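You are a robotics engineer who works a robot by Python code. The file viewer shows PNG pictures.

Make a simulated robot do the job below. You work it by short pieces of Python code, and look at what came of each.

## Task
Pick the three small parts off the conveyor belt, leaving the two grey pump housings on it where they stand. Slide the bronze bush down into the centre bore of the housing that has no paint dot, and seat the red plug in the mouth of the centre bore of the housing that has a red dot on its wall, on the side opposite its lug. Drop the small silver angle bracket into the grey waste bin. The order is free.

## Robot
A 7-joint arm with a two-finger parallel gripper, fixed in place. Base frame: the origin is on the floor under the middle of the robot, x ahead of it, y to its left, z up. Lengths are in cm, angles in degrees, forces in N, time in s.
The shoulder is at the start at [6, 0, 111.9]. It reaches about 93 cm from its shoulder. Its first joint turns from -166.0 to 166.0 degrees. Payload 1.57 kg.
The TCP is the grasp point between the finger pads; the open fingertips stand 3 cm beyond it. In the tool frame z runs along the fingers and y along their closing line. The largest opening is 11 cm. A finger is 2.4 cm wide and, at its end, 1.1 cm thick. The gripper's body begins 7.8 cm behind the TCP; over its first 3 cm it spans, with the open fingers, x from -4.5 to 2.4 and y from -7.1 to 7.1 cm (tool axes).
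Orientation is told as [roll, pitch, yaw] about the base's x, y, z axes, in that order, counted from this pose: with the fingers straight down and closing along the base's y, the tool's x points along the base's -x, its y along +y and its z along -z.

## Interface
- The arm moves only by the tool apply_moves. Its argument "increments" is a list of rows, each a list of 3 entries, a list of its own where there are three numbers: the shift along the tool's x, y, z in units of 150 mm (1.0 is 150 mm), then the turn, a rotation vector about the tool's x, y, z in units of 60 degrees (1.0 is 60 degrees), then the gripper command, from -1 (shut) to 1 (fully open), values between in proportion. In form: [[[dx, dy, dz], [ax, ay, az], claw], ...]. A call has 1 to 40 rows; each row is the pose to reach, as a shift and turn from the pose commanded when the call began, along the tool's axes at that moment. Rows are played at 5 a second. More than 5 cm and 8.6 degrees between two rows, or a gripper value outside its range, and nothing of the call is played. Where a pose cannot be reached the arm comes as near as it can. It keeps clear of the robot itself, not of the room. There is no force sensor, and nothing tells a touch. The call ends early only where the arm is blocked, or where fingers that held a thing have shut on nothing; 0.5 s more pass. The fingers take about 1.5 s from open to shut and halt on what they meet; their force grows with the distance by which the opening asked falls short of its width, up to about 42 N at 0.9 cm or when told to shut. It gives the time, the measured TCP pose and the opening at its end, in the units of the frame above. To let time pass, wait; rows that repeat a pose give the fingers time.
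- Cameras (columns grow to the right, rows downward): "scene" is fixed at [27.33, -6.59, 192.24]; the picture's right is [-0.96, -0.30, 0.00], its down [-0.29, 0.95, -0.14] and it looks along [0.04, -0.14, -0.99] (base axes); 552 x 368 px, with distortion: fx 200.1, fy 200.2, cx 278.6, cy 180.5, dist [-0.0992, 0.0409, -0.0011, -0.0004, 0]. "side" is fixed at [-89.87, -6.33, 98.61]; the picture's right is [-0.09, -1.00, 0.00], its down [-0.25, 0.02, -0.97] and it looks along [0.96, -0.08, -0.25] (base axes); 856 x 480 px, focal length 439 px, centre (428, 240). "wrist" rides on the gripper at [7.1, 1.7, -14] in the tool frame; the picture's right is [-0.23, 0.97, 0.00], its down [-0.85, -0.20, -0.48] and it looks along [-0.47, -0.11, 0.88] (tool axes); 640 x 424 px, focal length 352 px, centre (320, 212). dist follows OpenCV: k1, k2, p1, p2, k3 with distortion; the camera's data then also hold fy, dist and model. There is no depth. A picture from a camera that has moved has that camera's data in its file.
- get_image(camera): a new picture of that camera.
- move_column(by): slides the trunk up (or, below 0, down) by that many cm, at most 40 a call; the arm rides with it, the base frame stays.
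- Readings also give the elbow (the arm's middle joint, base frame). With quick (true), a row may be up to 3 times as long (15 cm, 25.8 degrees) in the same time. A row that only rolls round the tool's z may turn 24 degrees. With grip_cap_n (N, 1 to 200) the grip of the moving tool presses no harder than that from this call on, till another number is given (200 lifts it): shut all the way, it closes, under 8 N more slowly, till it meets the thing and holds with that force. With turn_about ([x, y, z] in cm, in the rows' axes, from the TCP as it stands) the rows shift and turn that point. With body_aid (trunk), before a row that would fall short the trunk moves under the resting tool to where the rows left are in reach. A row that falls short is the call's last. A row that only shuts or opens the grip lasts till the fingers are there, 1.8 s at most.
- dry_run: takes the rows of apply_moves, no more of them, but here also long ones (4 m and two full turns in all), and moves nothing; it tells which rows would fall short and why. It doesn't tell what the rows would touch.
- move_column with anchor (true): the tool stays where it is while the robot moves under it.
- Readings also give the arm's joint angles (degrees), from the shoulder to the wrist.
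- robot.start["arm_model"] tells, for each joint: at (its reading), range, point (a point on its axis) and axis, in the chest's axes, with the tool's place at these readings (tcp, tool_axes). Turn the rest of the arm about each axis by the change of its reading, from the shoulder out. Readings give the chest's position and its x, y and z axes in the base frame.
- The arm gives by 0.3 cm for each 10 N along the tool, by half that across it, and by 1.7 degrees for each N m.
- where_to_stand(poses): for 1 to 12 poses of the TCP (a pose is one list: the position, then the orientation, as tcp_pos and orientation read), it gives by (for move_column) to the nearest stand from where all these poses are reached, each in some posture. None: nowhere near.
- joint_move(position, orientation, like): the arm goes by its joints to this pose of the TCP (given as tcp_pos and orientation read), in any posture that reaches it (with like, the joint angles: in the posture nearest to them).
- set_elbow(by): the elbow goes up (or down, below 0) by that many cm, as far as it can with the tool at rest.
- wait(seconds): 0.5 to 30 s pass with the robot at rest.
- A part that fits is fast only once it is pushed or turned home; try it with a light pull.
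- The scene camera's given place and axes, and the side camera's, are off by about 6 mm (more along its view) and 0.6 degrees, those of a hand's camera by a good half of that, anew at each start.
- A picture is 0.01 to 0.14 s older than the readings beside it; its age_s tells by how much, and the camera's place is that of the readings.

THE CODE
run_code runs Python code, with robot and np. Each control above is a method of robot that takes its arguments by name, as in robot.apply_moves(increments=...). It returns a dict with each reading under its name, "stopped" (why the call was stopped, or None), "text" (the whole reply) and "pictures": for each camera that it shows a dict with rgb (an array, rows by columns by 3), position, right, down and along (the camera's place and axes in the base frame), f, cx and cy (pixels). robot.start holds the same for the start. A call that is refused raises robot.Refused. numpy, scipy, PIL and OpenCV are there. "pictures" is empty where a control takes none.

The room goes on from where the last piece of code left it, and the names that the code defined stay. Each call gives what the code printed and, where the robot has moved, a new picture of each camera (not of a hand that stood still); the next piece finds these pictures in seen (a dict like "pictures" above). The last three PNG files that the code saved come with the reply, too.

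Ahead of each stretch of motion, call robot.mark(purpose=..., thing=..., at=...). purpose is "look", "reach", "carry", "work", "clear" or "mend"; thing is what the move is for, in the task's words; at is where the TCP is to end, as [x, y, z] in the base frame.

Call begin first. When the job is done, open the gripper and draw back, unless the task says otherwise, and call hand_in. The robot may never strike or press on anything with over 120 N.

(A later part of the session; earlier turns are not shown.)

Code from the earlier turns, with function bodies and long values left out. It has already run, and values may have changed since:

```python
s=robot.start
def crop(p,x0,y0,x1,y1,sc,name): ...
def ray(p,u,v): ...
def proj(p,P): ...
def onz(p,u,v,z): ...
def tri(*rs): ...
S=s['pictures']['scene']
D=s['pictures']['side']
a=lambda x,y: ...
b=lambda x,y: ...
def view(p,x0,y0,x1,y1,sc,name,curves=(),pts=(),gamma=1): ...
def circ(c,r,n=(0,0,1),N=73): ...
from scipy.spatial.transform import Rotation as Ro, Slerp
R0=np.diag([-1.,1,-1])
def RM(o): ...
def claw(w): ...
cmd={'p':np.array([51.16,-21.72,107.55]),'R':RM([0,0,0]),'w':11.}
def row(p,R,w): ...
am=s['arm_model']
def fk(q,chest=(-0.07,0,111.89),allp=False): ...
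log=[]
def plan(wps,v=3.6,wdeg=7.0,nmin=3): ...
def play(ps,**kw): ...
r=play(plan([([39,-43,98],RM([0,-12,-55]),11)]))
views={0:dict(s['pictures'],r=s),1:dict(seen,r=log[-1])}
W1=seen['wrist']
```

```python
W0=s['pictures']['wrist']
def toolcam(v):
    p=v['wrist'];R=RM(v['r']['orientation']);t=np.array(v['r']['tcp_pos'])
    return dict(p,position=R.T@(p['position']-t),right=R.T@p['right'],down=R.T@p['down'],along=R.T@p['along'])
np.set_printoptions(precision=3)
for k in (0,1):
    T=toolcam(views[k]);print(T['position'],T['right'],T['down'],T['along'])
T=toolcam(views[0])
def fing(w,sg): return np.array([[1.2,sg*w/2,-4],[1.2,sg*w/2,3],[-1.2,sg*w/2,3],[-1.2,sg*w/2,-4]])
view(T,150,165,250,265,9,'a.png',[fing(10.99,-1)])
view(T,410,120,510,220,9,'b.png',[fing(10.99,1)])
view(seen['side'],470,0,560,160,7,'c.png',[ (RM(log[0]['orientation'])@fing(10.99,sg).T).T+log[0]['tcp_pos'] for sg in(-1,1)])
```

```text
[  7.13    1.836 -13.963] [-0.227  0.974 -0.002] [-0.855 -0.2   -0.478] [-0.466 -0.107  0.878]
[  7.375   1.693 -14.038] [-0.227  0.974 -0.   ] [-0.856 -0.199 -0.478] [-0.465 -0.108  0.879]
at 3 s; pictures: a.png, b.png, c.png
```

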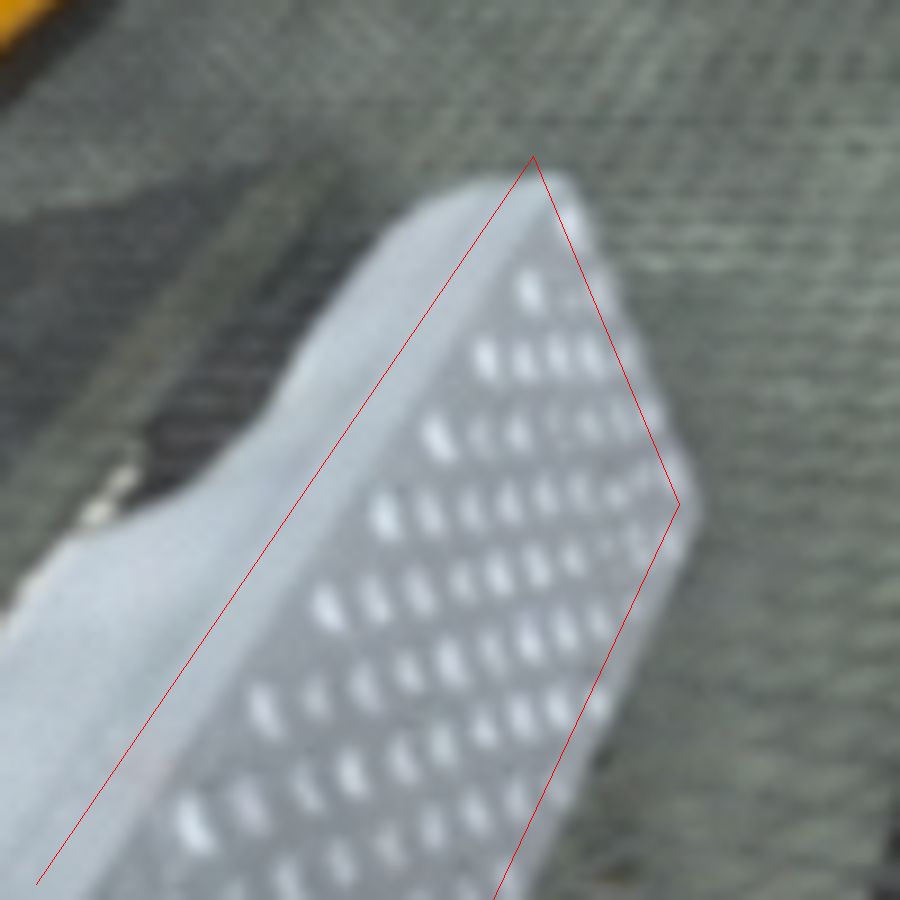

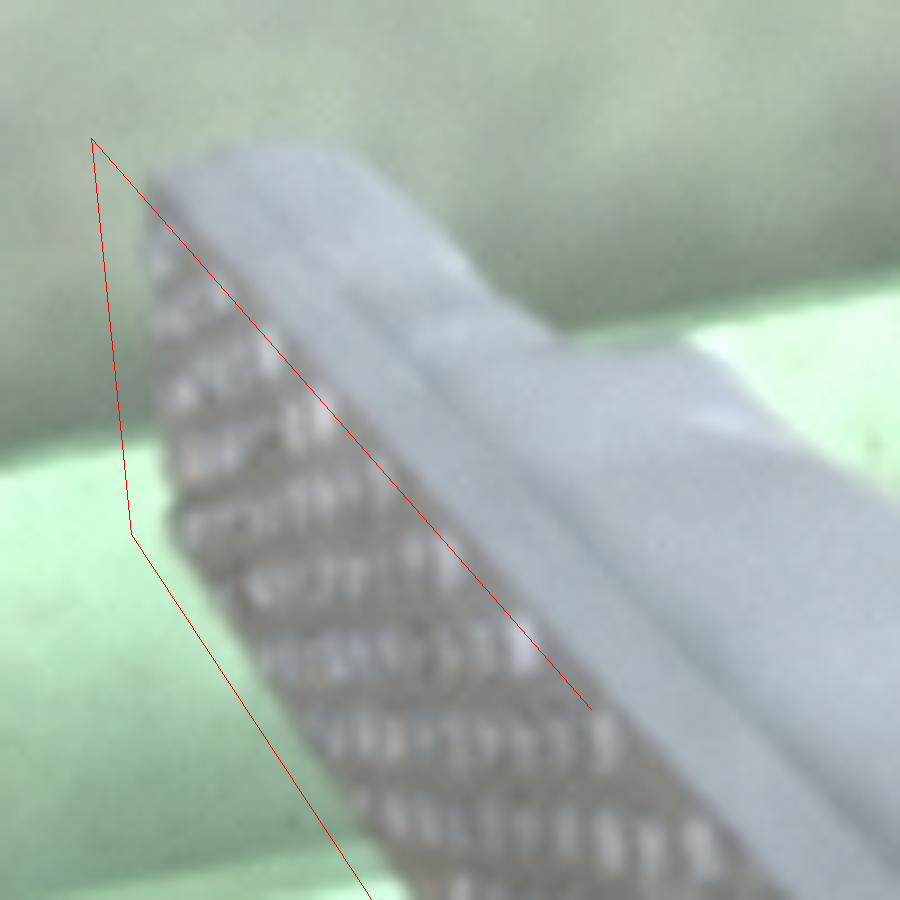

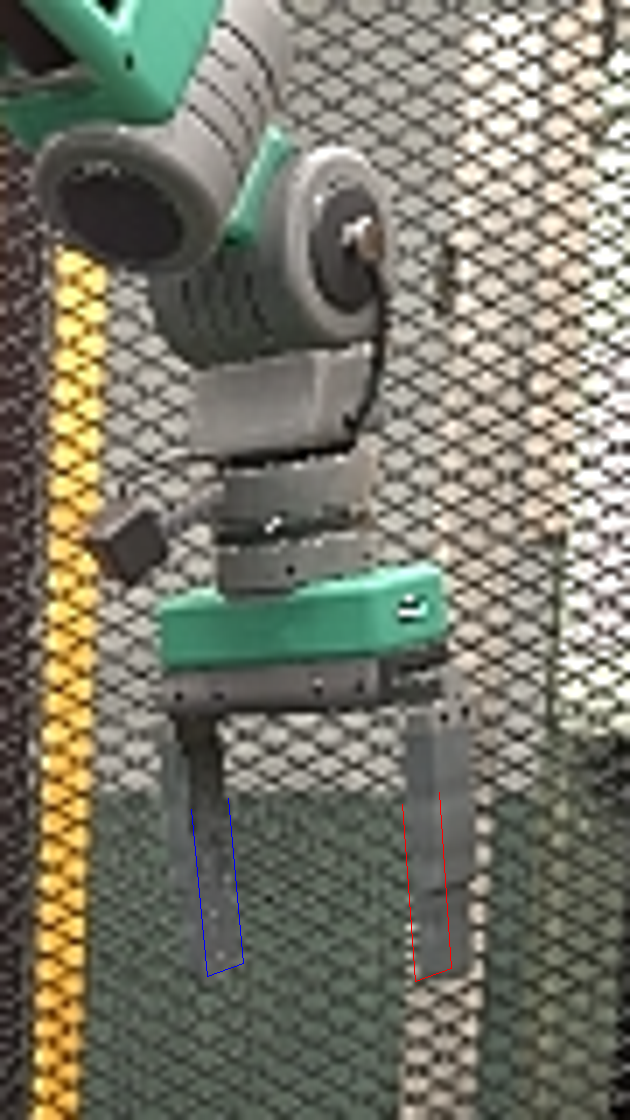

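```python
S1=views[1]['scene'];D1=views[1]['side']
view(S1,240,120,320,205,12,'a.png')
view(W0,0,20,320,180,4,'b.png',gamma=2)
view(W1,320,0,600,220,4,'c.png',gamma=2)
```

```text
at 3 s; pictures: a.png, b.png, c.png
```

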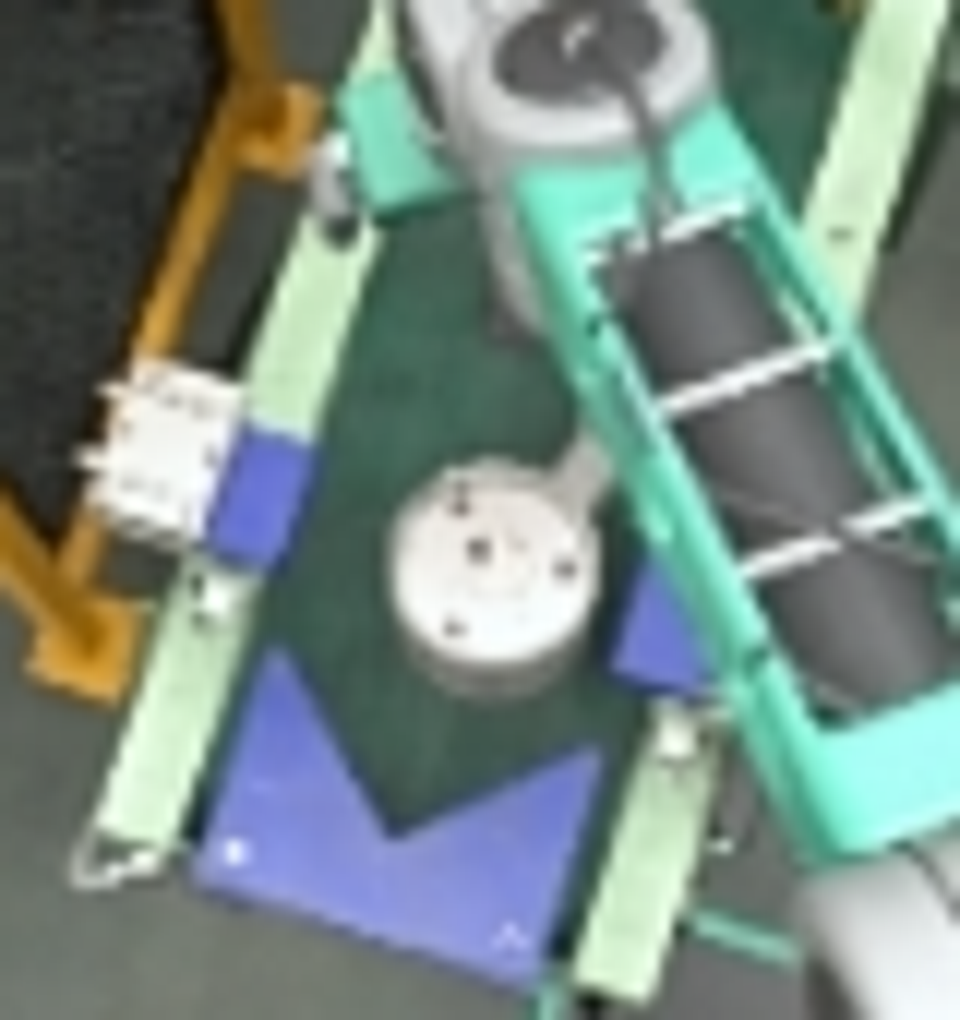

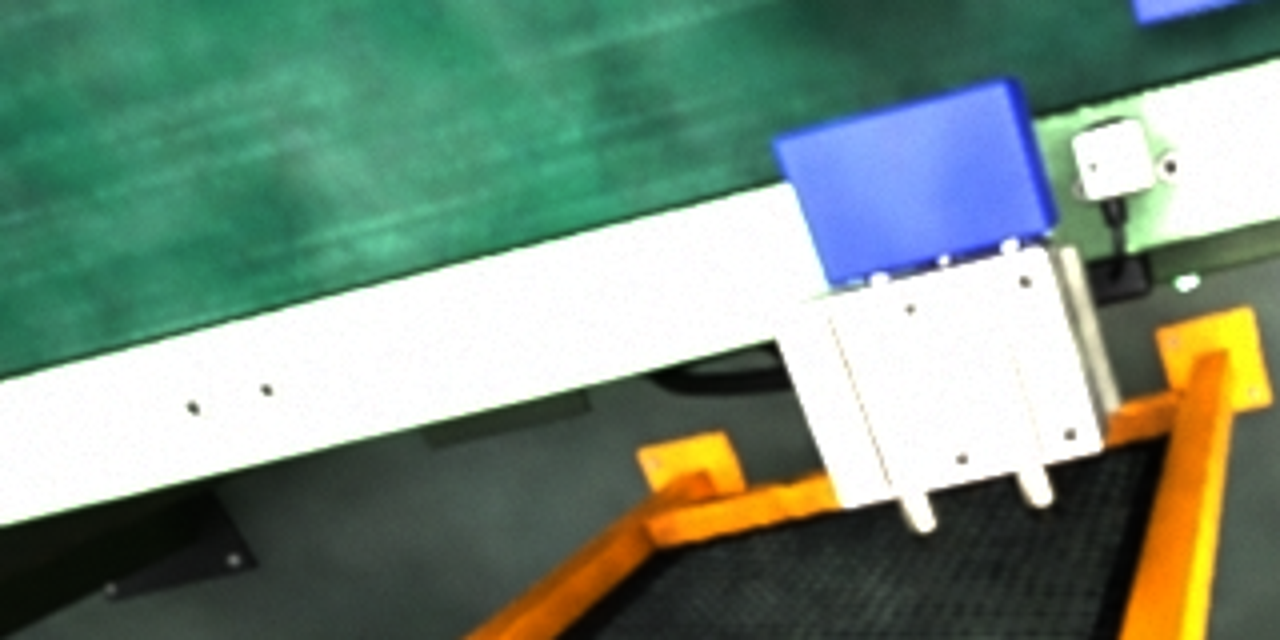

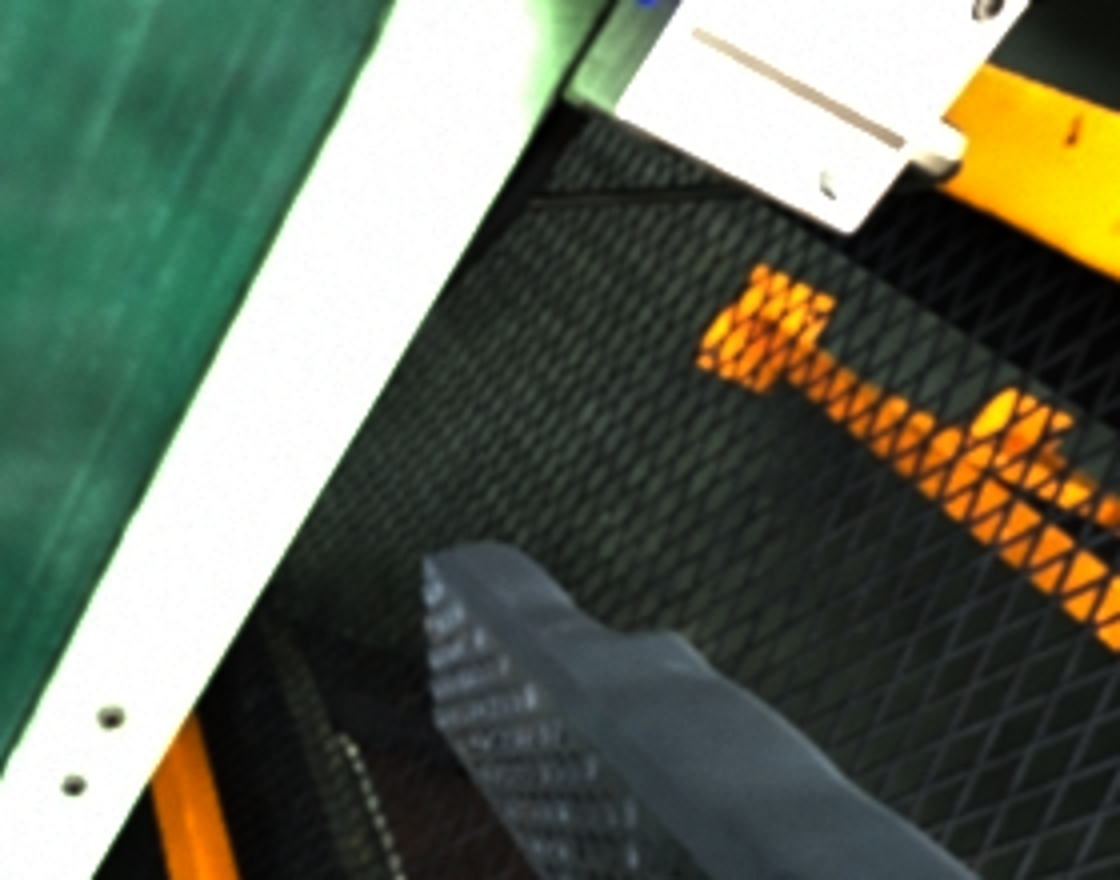

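```python
from scipy.optimize import least_squares
def Z(x0,y0,sc): return lambda x,y:(x0+x/sc-.5,y0+y/sc-.5)
def camR(p):
    M=np.array([p['right'],p['down'],p['along']]).T;U,_,V=np.linalg.svd(M);return U@V
MR=camR(dict(right=[-.2272,.9739,0],down=[-.855,-.1994,-.4788],along=[-.4662,-.1088,.8779]));MP=np.array([7.1,1.66,-13.96])
def toolpose(k):
    p=views[k]['wrist'];R=camR(p)@MR.T;return p['position']-R@MP,R
def mk(p,pos,R): return dict(p,position=pos,right=R[:,0],down=R[:,1],along=R[:,2])
rv=lambda x:Ro.from_rotvec(np.radians(x)).as_matrix()
obs=[] # name, cam, uv, sigma
def O(n,c,uv,sg=.5): obs.append((n,c,np.array(uv),sg))
w0=Z(0,20,4);w1=Z(320,0,4);w1a=Z(90,90,5);s1=Z(240,120,12);d0=Z(520,150,10)
O('sA',0,w0(266,390));O('sB',0,w0(194,408));O('sA',1,w1(111,717));O('sB',1,w1(73,785));O('sA','S',a(264,436));O('sB','S',a(256,464))
O('cyl1',0,w0(843,508),1);O('cyl1',1,w1(850,236),1);O('cyl1','S',s1(138,355),.8)
O('blue1',0,w0(775,140),1);O('blue1','S',s1(315,440),.6)
O('blue2',0,w0(1012,80),1);O('blue2','S',s1(272,568),.6)
O('foot1',0,w0(1213,368),1);O('foot1','S',s1(88,645),.6)
O('foot2',0,w0(697,478),1.5);O('foot2','S',s1(275,128),.8)
O('bush',1,w1a(155,785));O('bush','S',a(571,358),.3);O('bush','D',d0(847,315),.3)
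O('knob',1,Z(205,185,16)(355,648),1);O('knob','S',Z(283,110,40)(422,355),.3);O('knob','D',d0(544,351),.3)
O('Hd','S',a(545,210),.4);O('Hd','D',d0(1076,160),.4);O('Hp','S',s1(490,563),.4);O('Hp','D',b(307,129),.4)
O('br1',1,w1a(465,281),1);O('br1','D',d0(418,508),.6)
# tool-fixed points seen by fixed cameras: (view, cam, tool point, uv, sigma)
tobs=[(0,'D',[0,5.5+.55,3],Z(400,0,8)(147,845),.5),(0,'D',[0,-5.5-.55,3],Z(400,0,8)(464,846),.5),(1,'D',[0,-6.05,3],Z(470,0,7)(440,975),.7)]
fobs=[([1,-5.495],(212.5,183.9)),([-1,-5.495],(227.6,220.6)),([1,5.495],(425.4,138.9)),([-1,5.495],(428.2,178.9))]
cal={}
def cams(x,ks):
    mp=MP+x[0:3];mr=MR@rv(x[3:6])
    C={'T':mk(W0,mp,mr),'S':mk(S,S['position']+x[6:9],camR(S)@rv(x[9:12])),'D':mk(D,D['position']+x[12:15],camR(D)@rv(x[15:18]))};TP={}
    for i,k in enumerate(ks):
        t,R=toolpose(k);e=x[19+6*i:25+6*i];t=t+e[:3];R=R@rv(e[3:]);TP[k]=(t,R)
        C[k]=mk(views[k]['wrist'],t+R@mp,R@mr)
    return C,TP
def BA(verbose=True):
    ks=sorted(views);names=sorted({o[0] for o in obs});n0=19+6*len(ks)
    C,_=cams(np.zeros(n0),ks)
    X0=np.array([tri(*[ray(C[c],*uv) for m,c,uv,sg in obs if m==n])[0] for n in names])
    pri=np.r_[[.25]*3,[.3]*3,[.5]*3,[.5]*3,[.5]*3,[.5]*3,.1,([.04]*3+[.06]*3)*len(ks)]
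    def f(x):
        C,TP=cams(x,ks);X=dict(zip(names,x[n0:].reshape(-1,3)))
        e=[(proj(C[c],X[n])[0]-uv)/sg for n,c,uv,sg in obs]
        e+=[(proj(C[c],TP[k][0]+TP[k][1]@np.array(q))[0]-uv)/sg for k,c,q,uv,sg in tobs]
        e+=[(proj(C['T'],[q[0]*(1.15+x[18]),q[1],3])[0]-uv)/.8 for q,uv in fobs]
        return np.r_[np.concatenate(e),x[:n0]/pri]
    o=least_squares(f,np.r_[np.zeros(n0),X0.ravel()],loss='soft_l1',f_scale=2)
    x=o.x;cal['x']=x[:19];cal['C'],cal['TP']=cams(x,ks);cal['X']=dict(zip(names,x[n0:].reshape(-1,3)))
    sd=np.sqrt(np.diag(np.linalg.inv(o.jac.T@o.jac)))
    print('mount',x[:6],'sd',sd[:6],'\nS',x[6:12],'\nD',x[12:18],x[18]);print(x[19:n0].reshape(-1,6))
    for i,n in enumerate(names): print(n,cal['X'][n],sd[n0+3*i:n0+3*i+3])
    lab=[o_[:2] for o_ in obs]+[t[:2] for t in tobs]+[q for q,_ in fobs]
    print('large',[(l,np.round(o.fun[2*i:2*i+2],1)) for i,l in enumerate(lab) if np.abs(o.fun[2*i:2*i+2]).max()>1.5])
BA()
for k in views: print(toolpose(k)[0],fk(views[k]['r']['joint angles'],views[k]['r']['chest position'])[0],views[k]['r']['tcp_pos'])
```

```text
mount [ 0.102  0.024  0.134 -0.019 -0.025 -0.235] sd [0.069 0.074 0.072 0.218 0.2   0.14 ] 
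S [ 0.14  -0.049  0.131  0.328 -0.338 -0.147] 
D [ 0.157 -0.066  0.051 -0.081 -0.041 -0.008] -0.040505089099592904
[[ 0.002 -0.004  0.004  0.005 -0.002  0.002]
 [-0.004  0.005 -0.005  0.001  0.001 -0.003]]
Hd [ 31.559 -73.885  87.442] [0.284 0.249 0.211]
Hp [ 34.156 -29.232  87.616] [0.298 0.145 0.157]
blue1 [ 44.09  -33.365  82.014] [0.139 0.752 2.214]
blue2 [ 44.116 -26.862  82.824] [0.132 0.516 2.791]
br1 [ 29.897 -54.758  78.033] [0.122 0.169 0.217]
bush [ 26.647 -65.106  83.736] [0.114 0.164 0.162]
cyl1 [ 53.344 -34.777  83.366] [0.183 0.115 0.297]
foot1 [ 71.969 -33.355 -13.076] [ 6.426  3.351 30.433]
foot2 [ 68.055 -77.995   1.598] [ 2.163  4.603 10.159]
knob [ 36.153 -60.632  81.519] [0.134 0.164 0.176]
sA [ 47.163 -52.616  78.042] [0.18  0.304 0.408]
sB [ 47.14  -55.021  78.126] [0.188 0.343 0.425]
large [(('sA', 'S'), array([-2.3,  7.1])), (('sB', 'S'), array([ 2.2, -7.1]))]
[ 51.15  -21.591 107.53 ] [ 51.125 -21.652 107.555] [51.18, -21.79, 107.53]
[ 38.992 -42.739  97.916] [ 38.956 -42.883  97.819] [39.13, -43.01, 97.91]
at 3 s; pictures: none, as the robot has not moved
```

```python
obs[:]=[o for o in obs if not(o[0] in('sA','sB') and o[1]=='S')]
O('sB','S',a(264,436));O('sA','S',a(256,464))
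BA()
Rp=RM([0,-28,-69])
K=cal['X']['knob'];Hd=cal['X']['Hd']
G=np.array([0.45,0,2.3]) # tool point that sits mid-knob
for q in (K+[0,0,5],K-[0,0,.7],K+[0,0,11],Hd+[0,0,5],Hd-[0,0,2]):
    print(q-Rp@G,robot.dry_run(increments=[row(q-Rp@G,Rp,5)])['text'])
```

```text
mount [ 0.105  0.024  0.136 -0.03  -0.023 -0.238] sd [0.069 0.074 0.071 0.214 0.199 0.14 ] 
S [ 0.135 -0.058  0.122  0.331 -0.344 -0.145] 
D [ 0.158 -0.068  0.051 -0.081 -0.04  -0.013] -0.040482274554304025
[[ 0.003 -0.004  0.004  0.004 -0.002  0.001]
 [-0.005  0.005 -0.005  0.002  0.001 -0.002]]
Hd [ 31.564 -73.888  87.447] [0.281 0.247 0.209]
Hp [ 34.163 -29.236  87.617] [0.292 0.144 0.156]
blue1 [ 44.097 -33.376  81.989] [0.137 0.745 2.19 ]
blue2 [ 44.122 -26.863  82.827] [0.13  0.506 2.733]
br1 [ 29.898 -54.761  78.037] [0.122 0.169 0.215]
bush [ 26.649 -65.108  83.74 ] [0.114 0.163 0.159]
cyl1 [ 53.353 -34.781  83.354] [0.181 0.113 0.293]
foot1 [ 71.961 -33.344 -12.922] [ 6.289  3.286 29.804]
foot2 [ 68.093 -78.029   1.538] [ 2.155  4.566 10.077]
knob [ 36.155 -60.635  81.523] [0.133 0.163 0.173]
sA [ 47.158 -52.573  78.091] [0.175 0.288 0.391]
sB [ 47.171 -55.129  78.004] [0.183 0.324 0.405]
large []
[ 35.911 -59.998  88.765] every row is in reach
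[ 35.911 -59.998  83.065] every row is in reach
[ 35.911 -59.998  94.765] every row is in reach
[ 31.319 -73.251  94.689] every row is in reach
[ 31.319 -73.251  87.689] every row is in reach
at 3 s; pictures: scene, wrist, side
```

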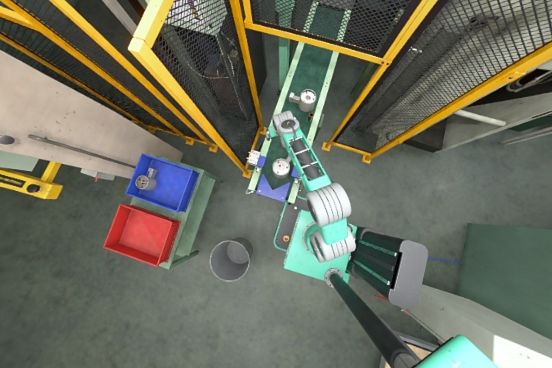

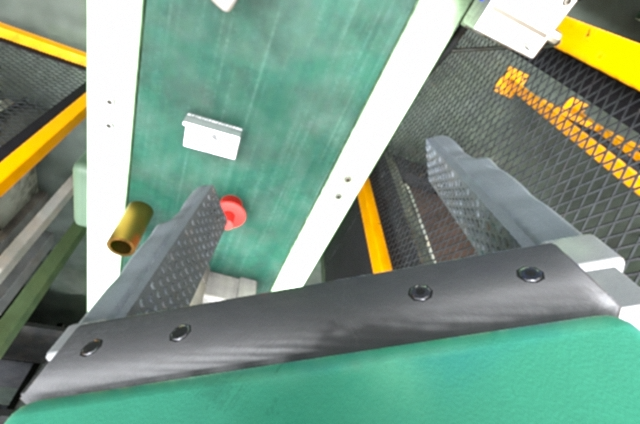

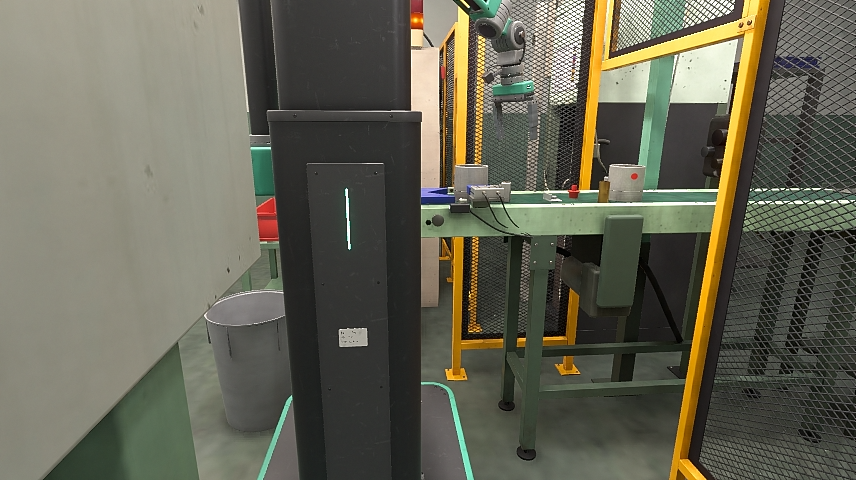

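```python
Rp=RM([0,-30,-69])
r=play(plan([(K+[-.3,.9,3.8]-Rp@G,Rp,4.5)]))
```

```text
1 time_s: 4.9
tcp_pos: [35.58, -58.87, 87.85]
orientation: [-0.2, -29.9, -69.0]
opening: 4.47
joint angles: [61.3, 32.1, 25.5, 73.5, 4.4, 19.2, 5.3]
elbow: [17.6, -20.64, 130.5]
joints allow a turn about the tool's z of: [160.0, -170.0]
trunk travel left (down, up): [-52.6, 6.4]
chest position: [-0.08, -0.01, 111.89]
chest axes: [[1.0, 0.0, 0.0001], [0.0, 1.0, 0.0001], [-0.0001, -0.0001, 1.0]] 
stopped None cmd [ 35.583 -59.025  87.54 ] [  0. -30. -69.]
at 5 s; pictures: scene, wrist, side
```

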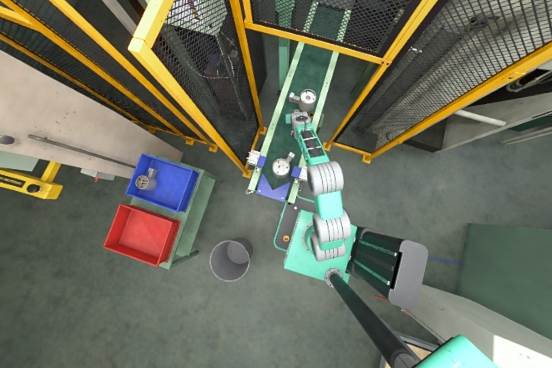

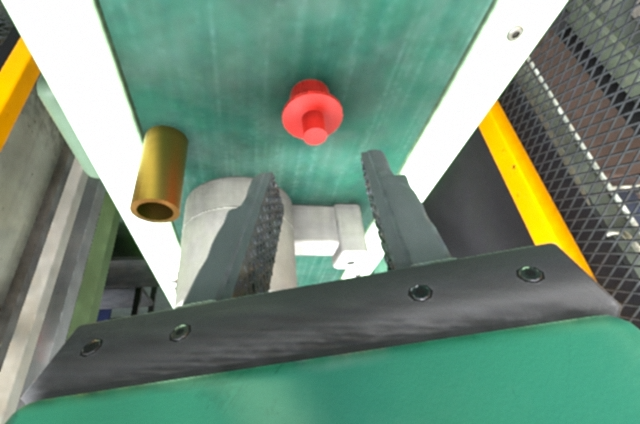

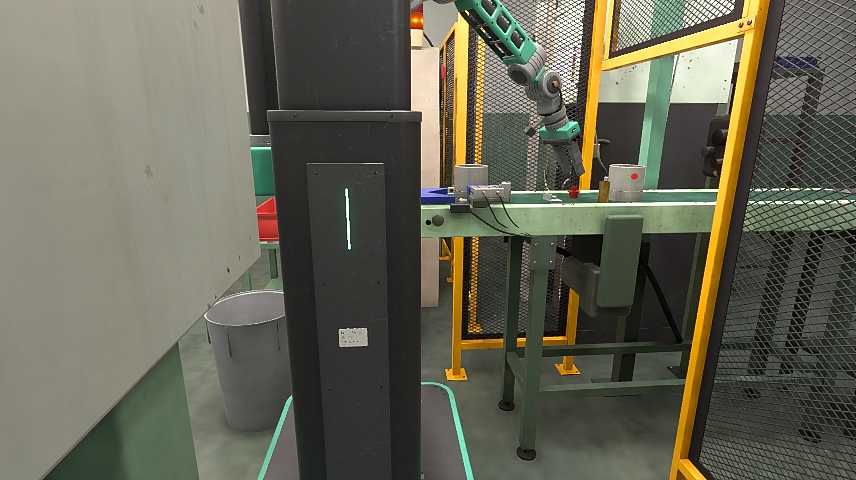

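```python
def addview():
    k=max(views)+1;views[k]=dict(seen,r=log[-1])
    print(k,toolpose(k)[0],fk(views[k]['r']['joint angles'],views[k]['r']['chest position'])[0],views[k]['r']['tcp_pos'],cmd['p'],Ro.from_matrix(toolpose(k)[1]@R0).as_euler('xyz',degrees=True));return k
addview();W2=seen['wrist']
view(W2,240,65,400,225,7,'a.png')
view(W2,120,115,220,235,9,'b.png')
view(seen['side'],540,140,660,210,12,'c.png')
g=W2['rgb'][24:46,504:527].mean(2);m=np.clip(235-g,0,None);yy,xx=np.mgrid[24:46,504:527];print((m*xx).sum()/m.sum(),(m*yy).sum()/m.sum())
```

```text
2 [ 35.502 -58.685  87.851] [ 35.46  -58.861  87.798] [35.58, -58.87, 87.85] [ 35.583 -59.025  87.54 ] [ -0.161 -29.853 -69.037]
514.5997711670481 34.55098398169337
at 5 s; pictures: a.png, b.png, c.png
```

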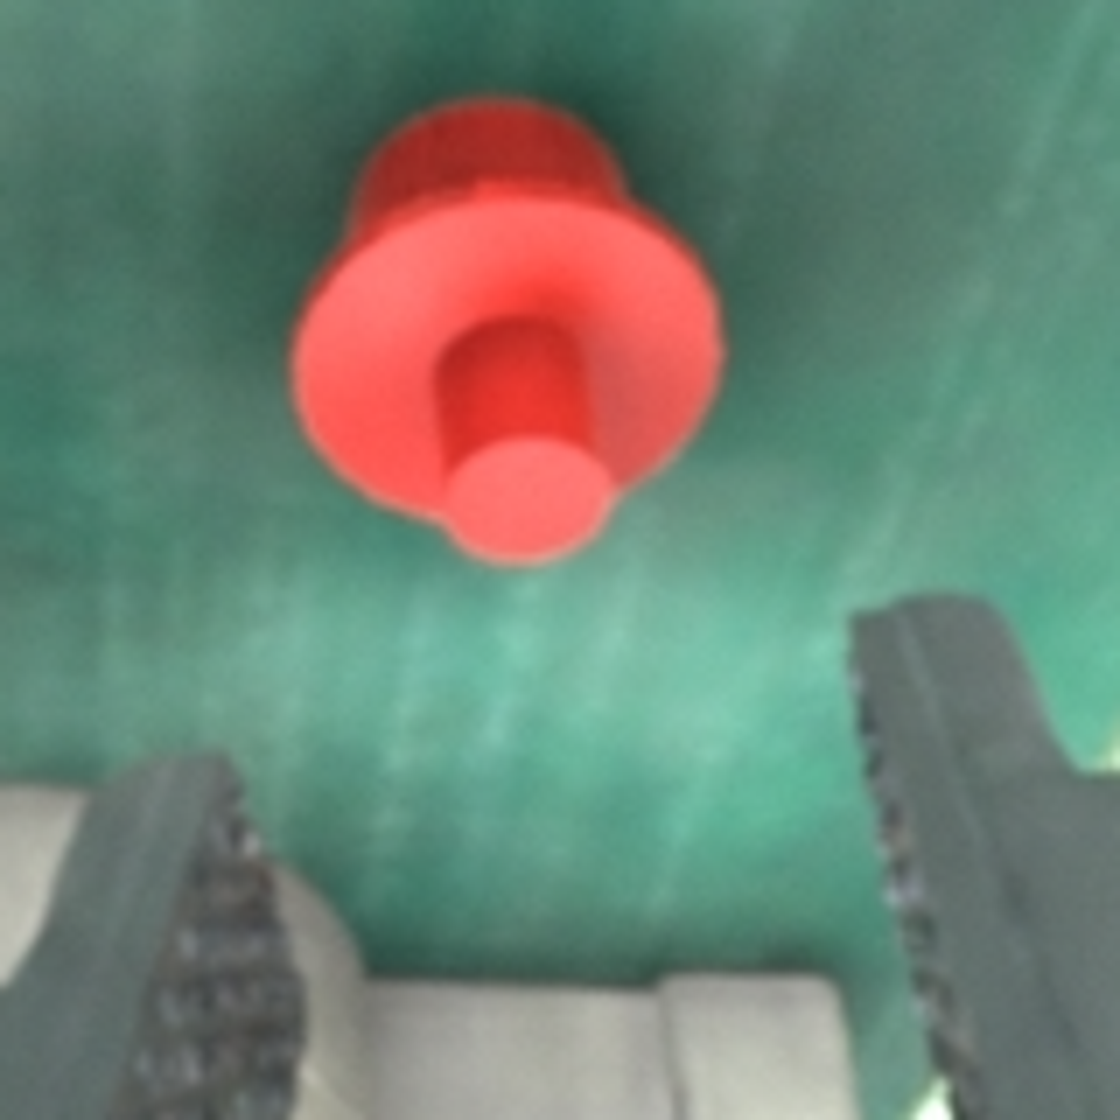

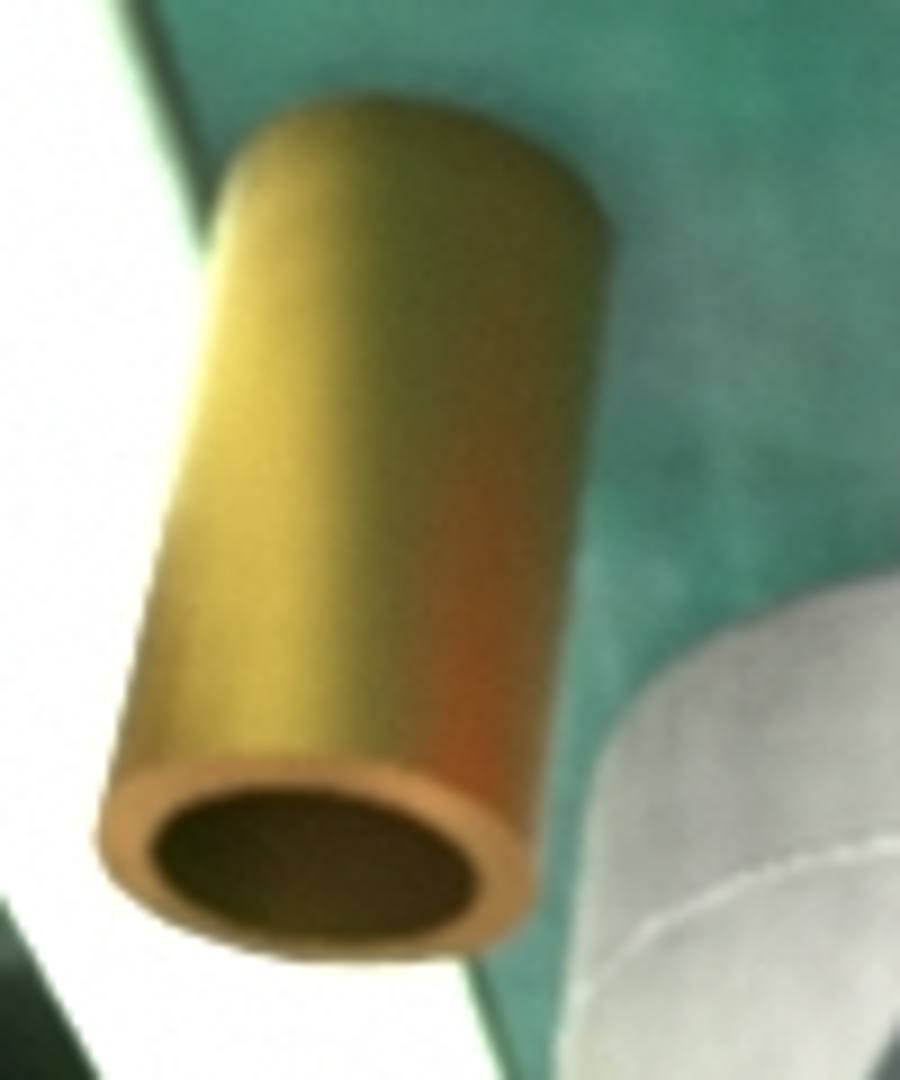

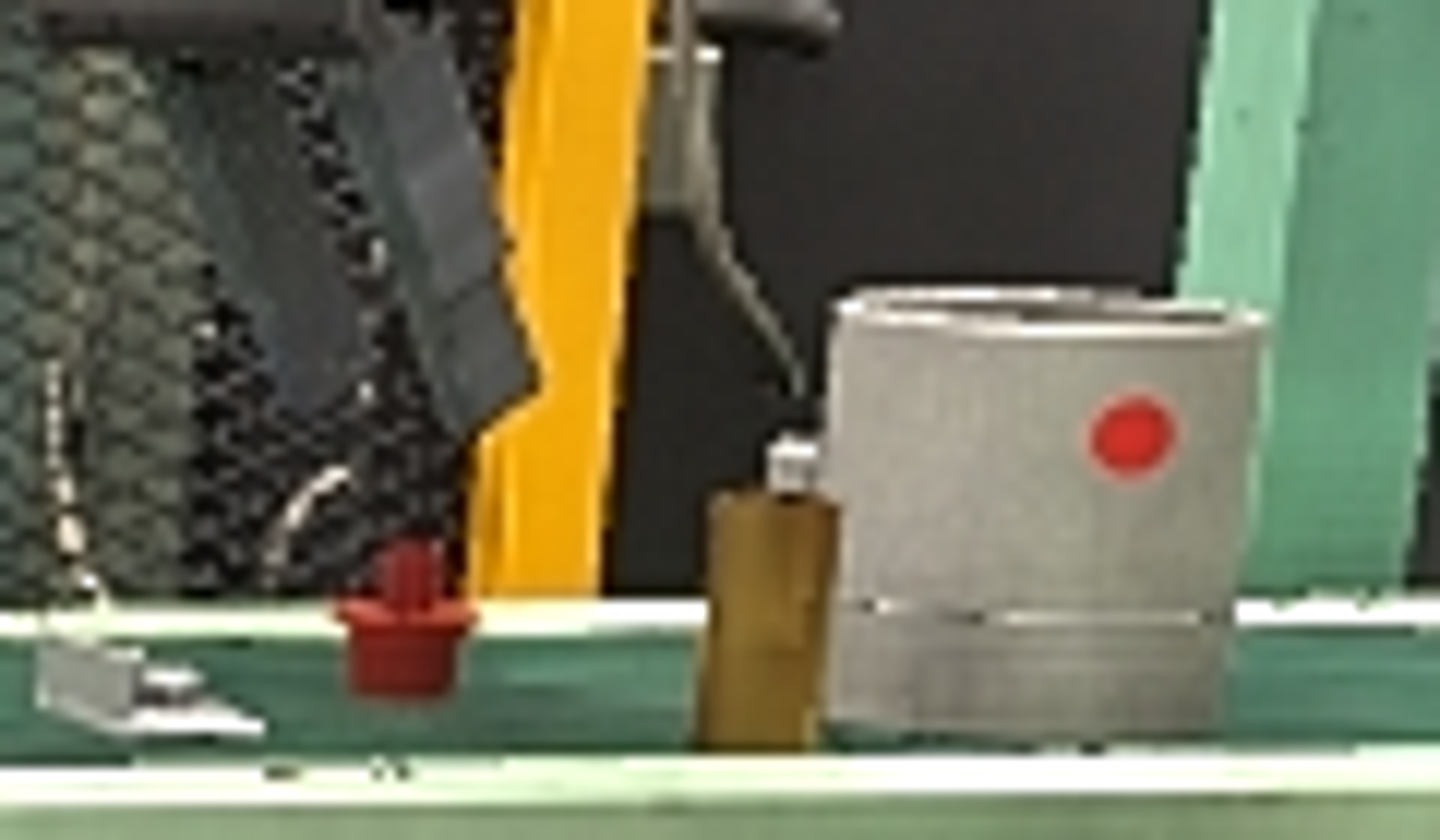

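```python
w2=Z(240,65,7);w2b=Z(120,115,9)
O('knob',2,w2(527,501));O('bush',2,w2b(317,863));O('sB',2,(514.6,34.3),1)
fobs+= [([1,-2.235],w2(228,753)),([1,2.235],w2(848,612))]
BA();C=cal['C'];K=cal['X']['knob']
def fitcirc(p,uvs,z):
    Q=np.array([onz(p,*uv,z)[:2] for uv in uvs])
    o=least_squares(lambda x:np.linalg.norm(Q-x[:2],axis=1)-x[2],np.r_[Q.mean(0),1]);return o.x,np.abs(o.fun).max()
fl=[w2(*q) for q in[(293,375),(340,268),(430,212),(520,196),(620,213),(700,280),(725,350),(690,440),(620,492),(430,520),(340,470)]]
for z in (79.6,79.8,80,80.2): print(z,fitcirc(C[2],fl,z))
print('knob',fitcirc(C[2],[w2(*q) for q in[(443,505),(530,437),(612,495),(525,566)]],K[2]))
B=cal['X']['bush']
print('bush',fitcirc(C[2],[w2b(*q) for q in[(97,845),(280,752),(540,890),(350,966),(450,790),(180,930)]],B[2]))
pl=lambda K:[circ(K,.65),circ(K-[0,0,1.6],1.75),circ(K-[0,0,1.85],1.75),circ(K-[0,0,3.7],1.2)]
view(C[2],240,65,400,225,7,'a.png',pl(K))
view(C[2],120,115,220,235,9,'b.png',[circ(B,1.25),circ(B-[0,0,6],1.25)])
view(dict(C['D'],rgb=seen['side']['rgb']),540,140,660,210,12,'c.png',pl(K)+[circ(B,1.25),circ(cal['X']['Hd'],4.5)]+[(cal['TP'][2][1]@fing(4.47+2.2,-1).T).T+cal['TP'][2][0]])
```

```text
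mount [ 0.119  0.001  0.147 -0.068  0.04  -0.316] sd [0.058 0.054 0.067 0.175 0.146 0.117] 
S [ 0.132 -0.064  0.114  0.339 -0.36  -0.181] 
D [ 0.113 -0.084  0.106 -0.103 -0.059  0.024] -0.03982987215903231
[[-0.003 -0.011  0.01   0.024  0.006  0.006]
 [ 0.023  0.001 -0.003 -0.022 -0.015 -0.009]
 [-0.021  0.011 -0.009  0.008  0.006 -0.012]]
Hd [ 31.629 -73.933  87.402] [0.265 0.235 0.175]
Hp [ 34.2   -29.242  87.607] [0.283 0.137 0.152]
blue1 [ 44.122 -33.356  82.133] [0.122 0.739 2.18 ]
blue2 [ 44.137 -26.867  82.965] [0.119 0.504 2.724]
br1 [ 29.956 -54.806  78.011] [0.109 0.161 0.199]
bush [ 26.734 -65.174  83.722] [0.069 0.144 0.11 ]
cyl1 [ 53.366 -34.776  83.372] [0.164 0.096 0.269]
foot1 [ 72.133 -33.395 -13.371] [ 6.177  3.173 29.17 ]
foot2 [ 68.211 -78.01    1.602] [2.092 4.509 9.906]
knob [ 36.181 -60.622  81.446] [0.063 0.143 0.144]
sA [ 47.212 -52.578  78.114] [0.131 0.227 0.324]
sB [ 47.225 -55.08   78.147] [0.116 0.135 0.183]
large [([1, 2.235], array([-1.8,  1. ]))]
79.6 (array([ 36.246, -60.881,   1.919]), np.float64(0.025895673257671614))
79.8 (array([ 36.2  , -60.699,   1.896]), np.float64(0.02558416228065541))
80 (array([ 36.153, -60.518,   1.873]), np.float64(0.025272651304599547))
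80.2 (array([ 36.106, -60.336,   1.85 ]), np.float64(0.024961140327689257))
knob (array([ 36.186, -60.635,   0.738]), np.float64(0.023079787638020877))
bush (array([ 26.766, -65.211,   1.355]), np.float64(0.029492551441568038))
at 5 s; pictures: a.png, b.png, c.png
```

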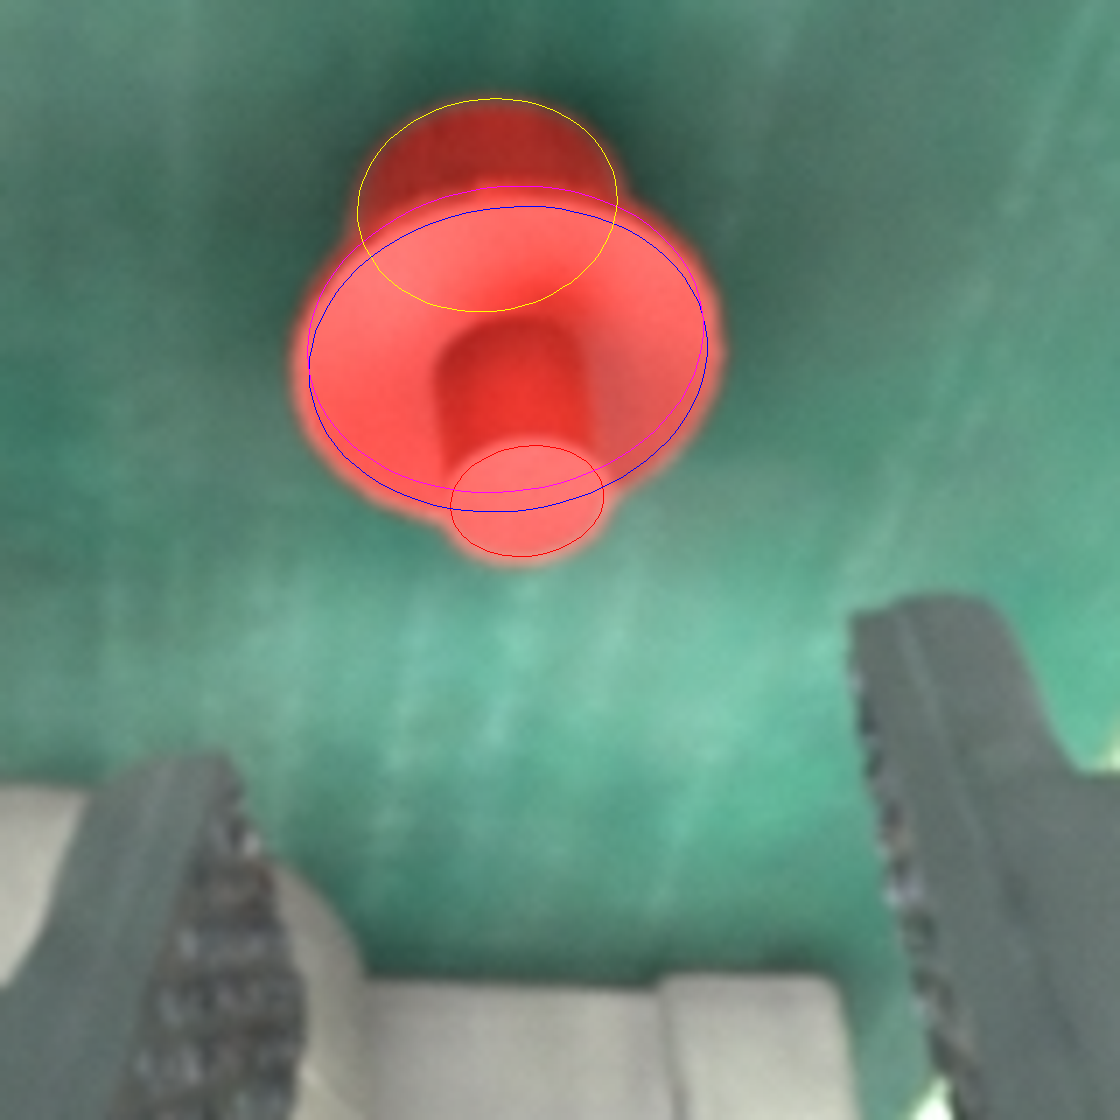

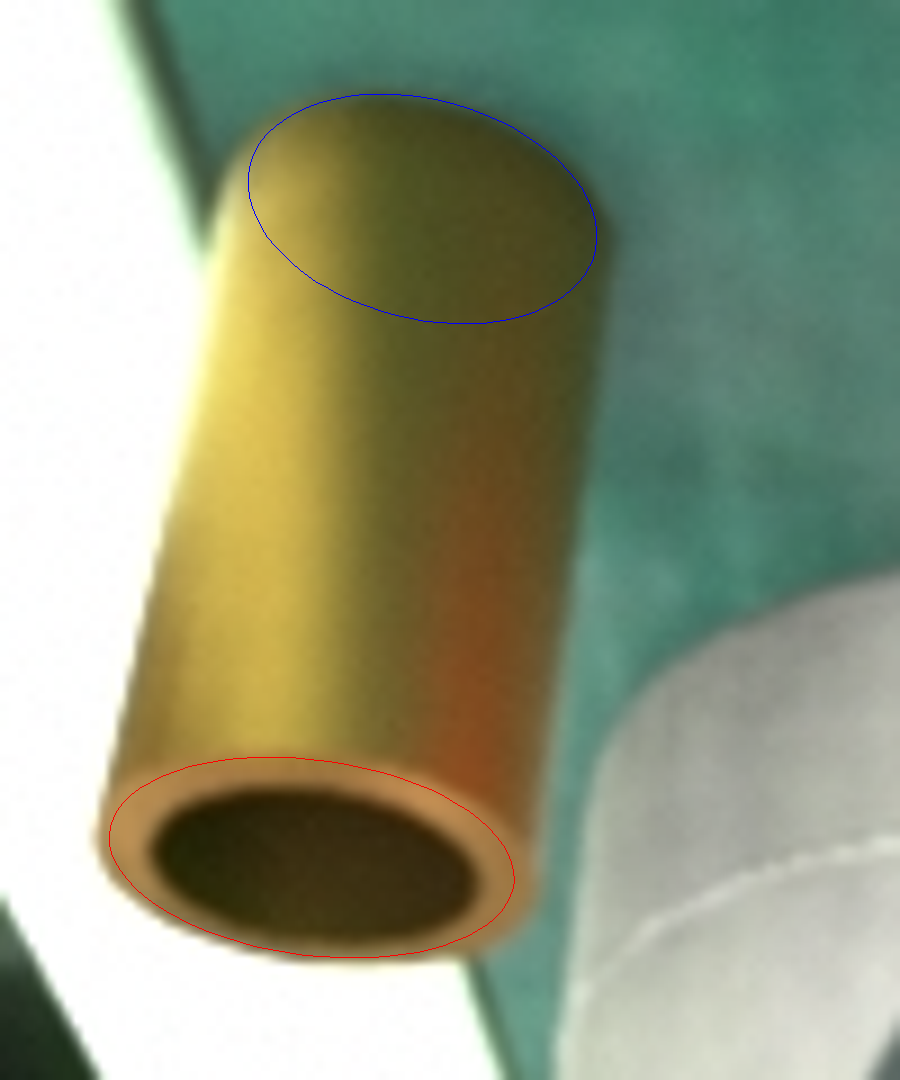

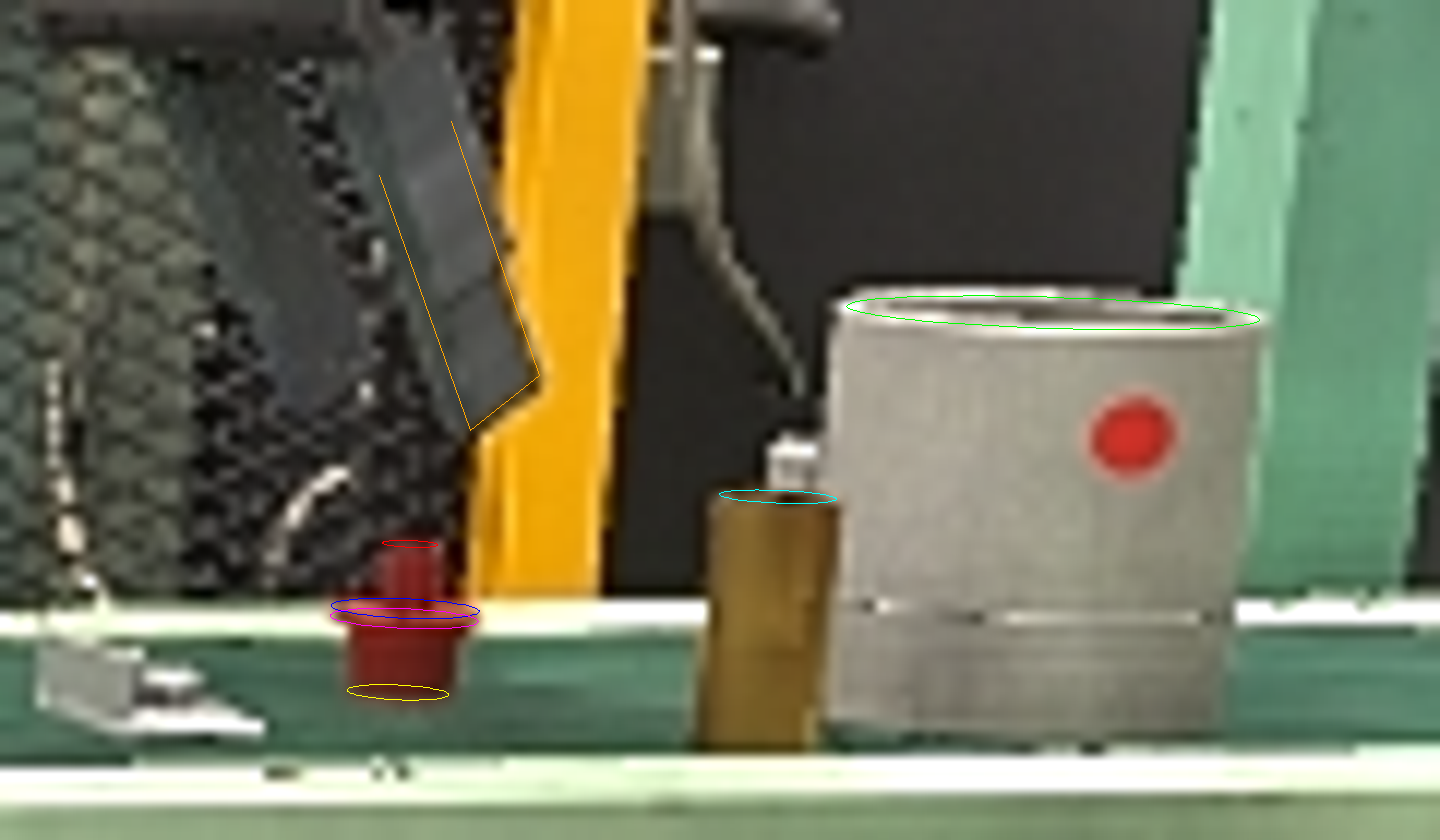

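```python
fw=np.array([np.cos(np.radians(-69)),np.sin(np.radians(-69)),0])
tgt=np.array([K[0],K[1],80.17])-0.4*fw-Rp@[1.2,0,3]
d=tgt-cal['TP'][2][0];print(tgt,d)
r=play(plan([(cmd['p']+d,Rp,3.0)],v=2))
```

```text
[ 35.872 -59.819  83.368] [ 0.392 -1.145 -4.474]
2 time_s: 6.3
tcp_pos: [36.09, -59.89, 83.19]
orientation: [0.0, -29.8, -69.2]
opening: 3.12
joint angles: [61.6, 39.6, 25.7, 68.3, 4.0, 16.8, 5.4]
elbow: [18.1, -22.54, 127.17]
joints allow a turn about the tool's z of: [160.0, -170.0]
trunk travel left (down, up): [-52.6, 6.4]
chest position: [-0.08, 0.01, 111.9]
chest axes: [[1.0, 0.0, 0.0001], [0.0, 1.0, -0.0002], [-0.0001, 0.0002, 1.0]] 
stopped None cmd [ 35.975 -60.17   83.066] [ -0. -30. -69.]
at 6 s; pictures: scene, wrist, side
```

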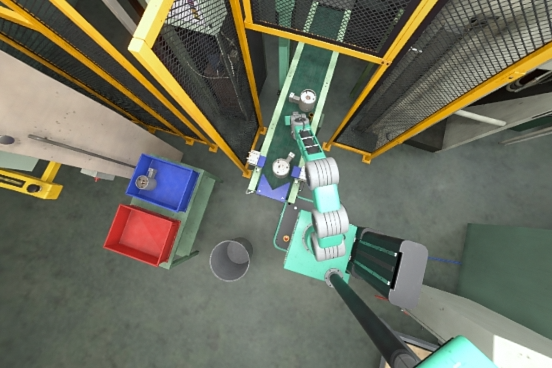

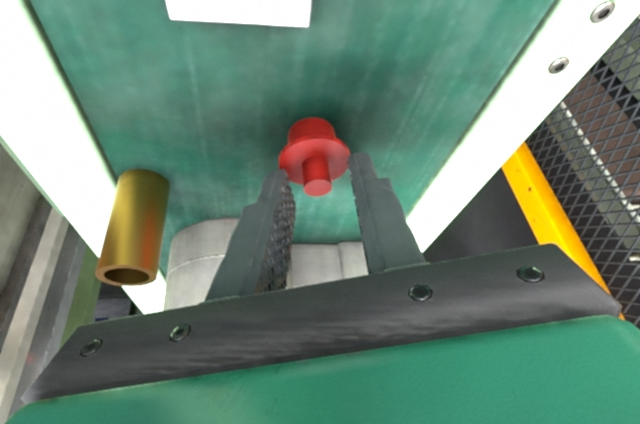

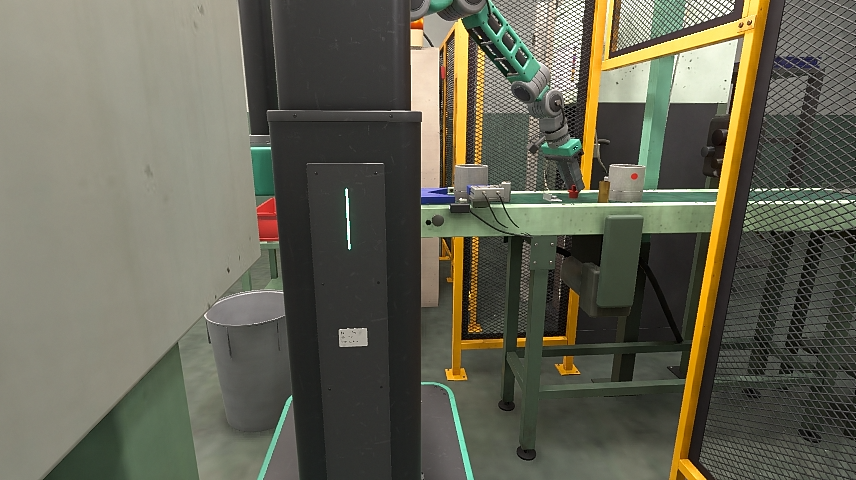

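```python
k=addview()
def wcam(k):
    t,R=toolpose(k);x=cal['x'];return mk(views[k]['wrist'],t+R@(MP+x[:3]),R@MR@rv(x[3:6]))
def dcam(k): return dict(cal['C']['D'],rgb=views[k]['side']['rgb'])
def scam(k): return dict(cal['C']['S'],rgb=views[k]['scene']['rgb'])
def T2B(k,P): t,R=toolpose(k);return np.array(P)@R.T+t
pl=lambda K,n=np.array([0,0,1.]):[circ(K,.7,n),circ(K-1.6*n,1.87,n),circ(K-1.8*n,1.87,n),circ(K-3.6*n,1.3,n)]
view(wcam(k),250,110,410,270,6,'a.png',pl(K)+[T2B(k,fing(r['opening'],sg)) for sg in(-1,1)])
view(dcam(k),540,140,660,210,12,'c.png',pl(K)+[T2B(k,fing(r['opening']+2.2,-1))])
```

```text
3 [ 35.993 -59.815  83.226] [ 35.907 -59.988  83.195] [36.09, -59.89, 83.19] [ 35.975 -60.17   83.066] [ -0.074 -29.798 -69.108]
at 6 s; pictures: a.png, c.png
```

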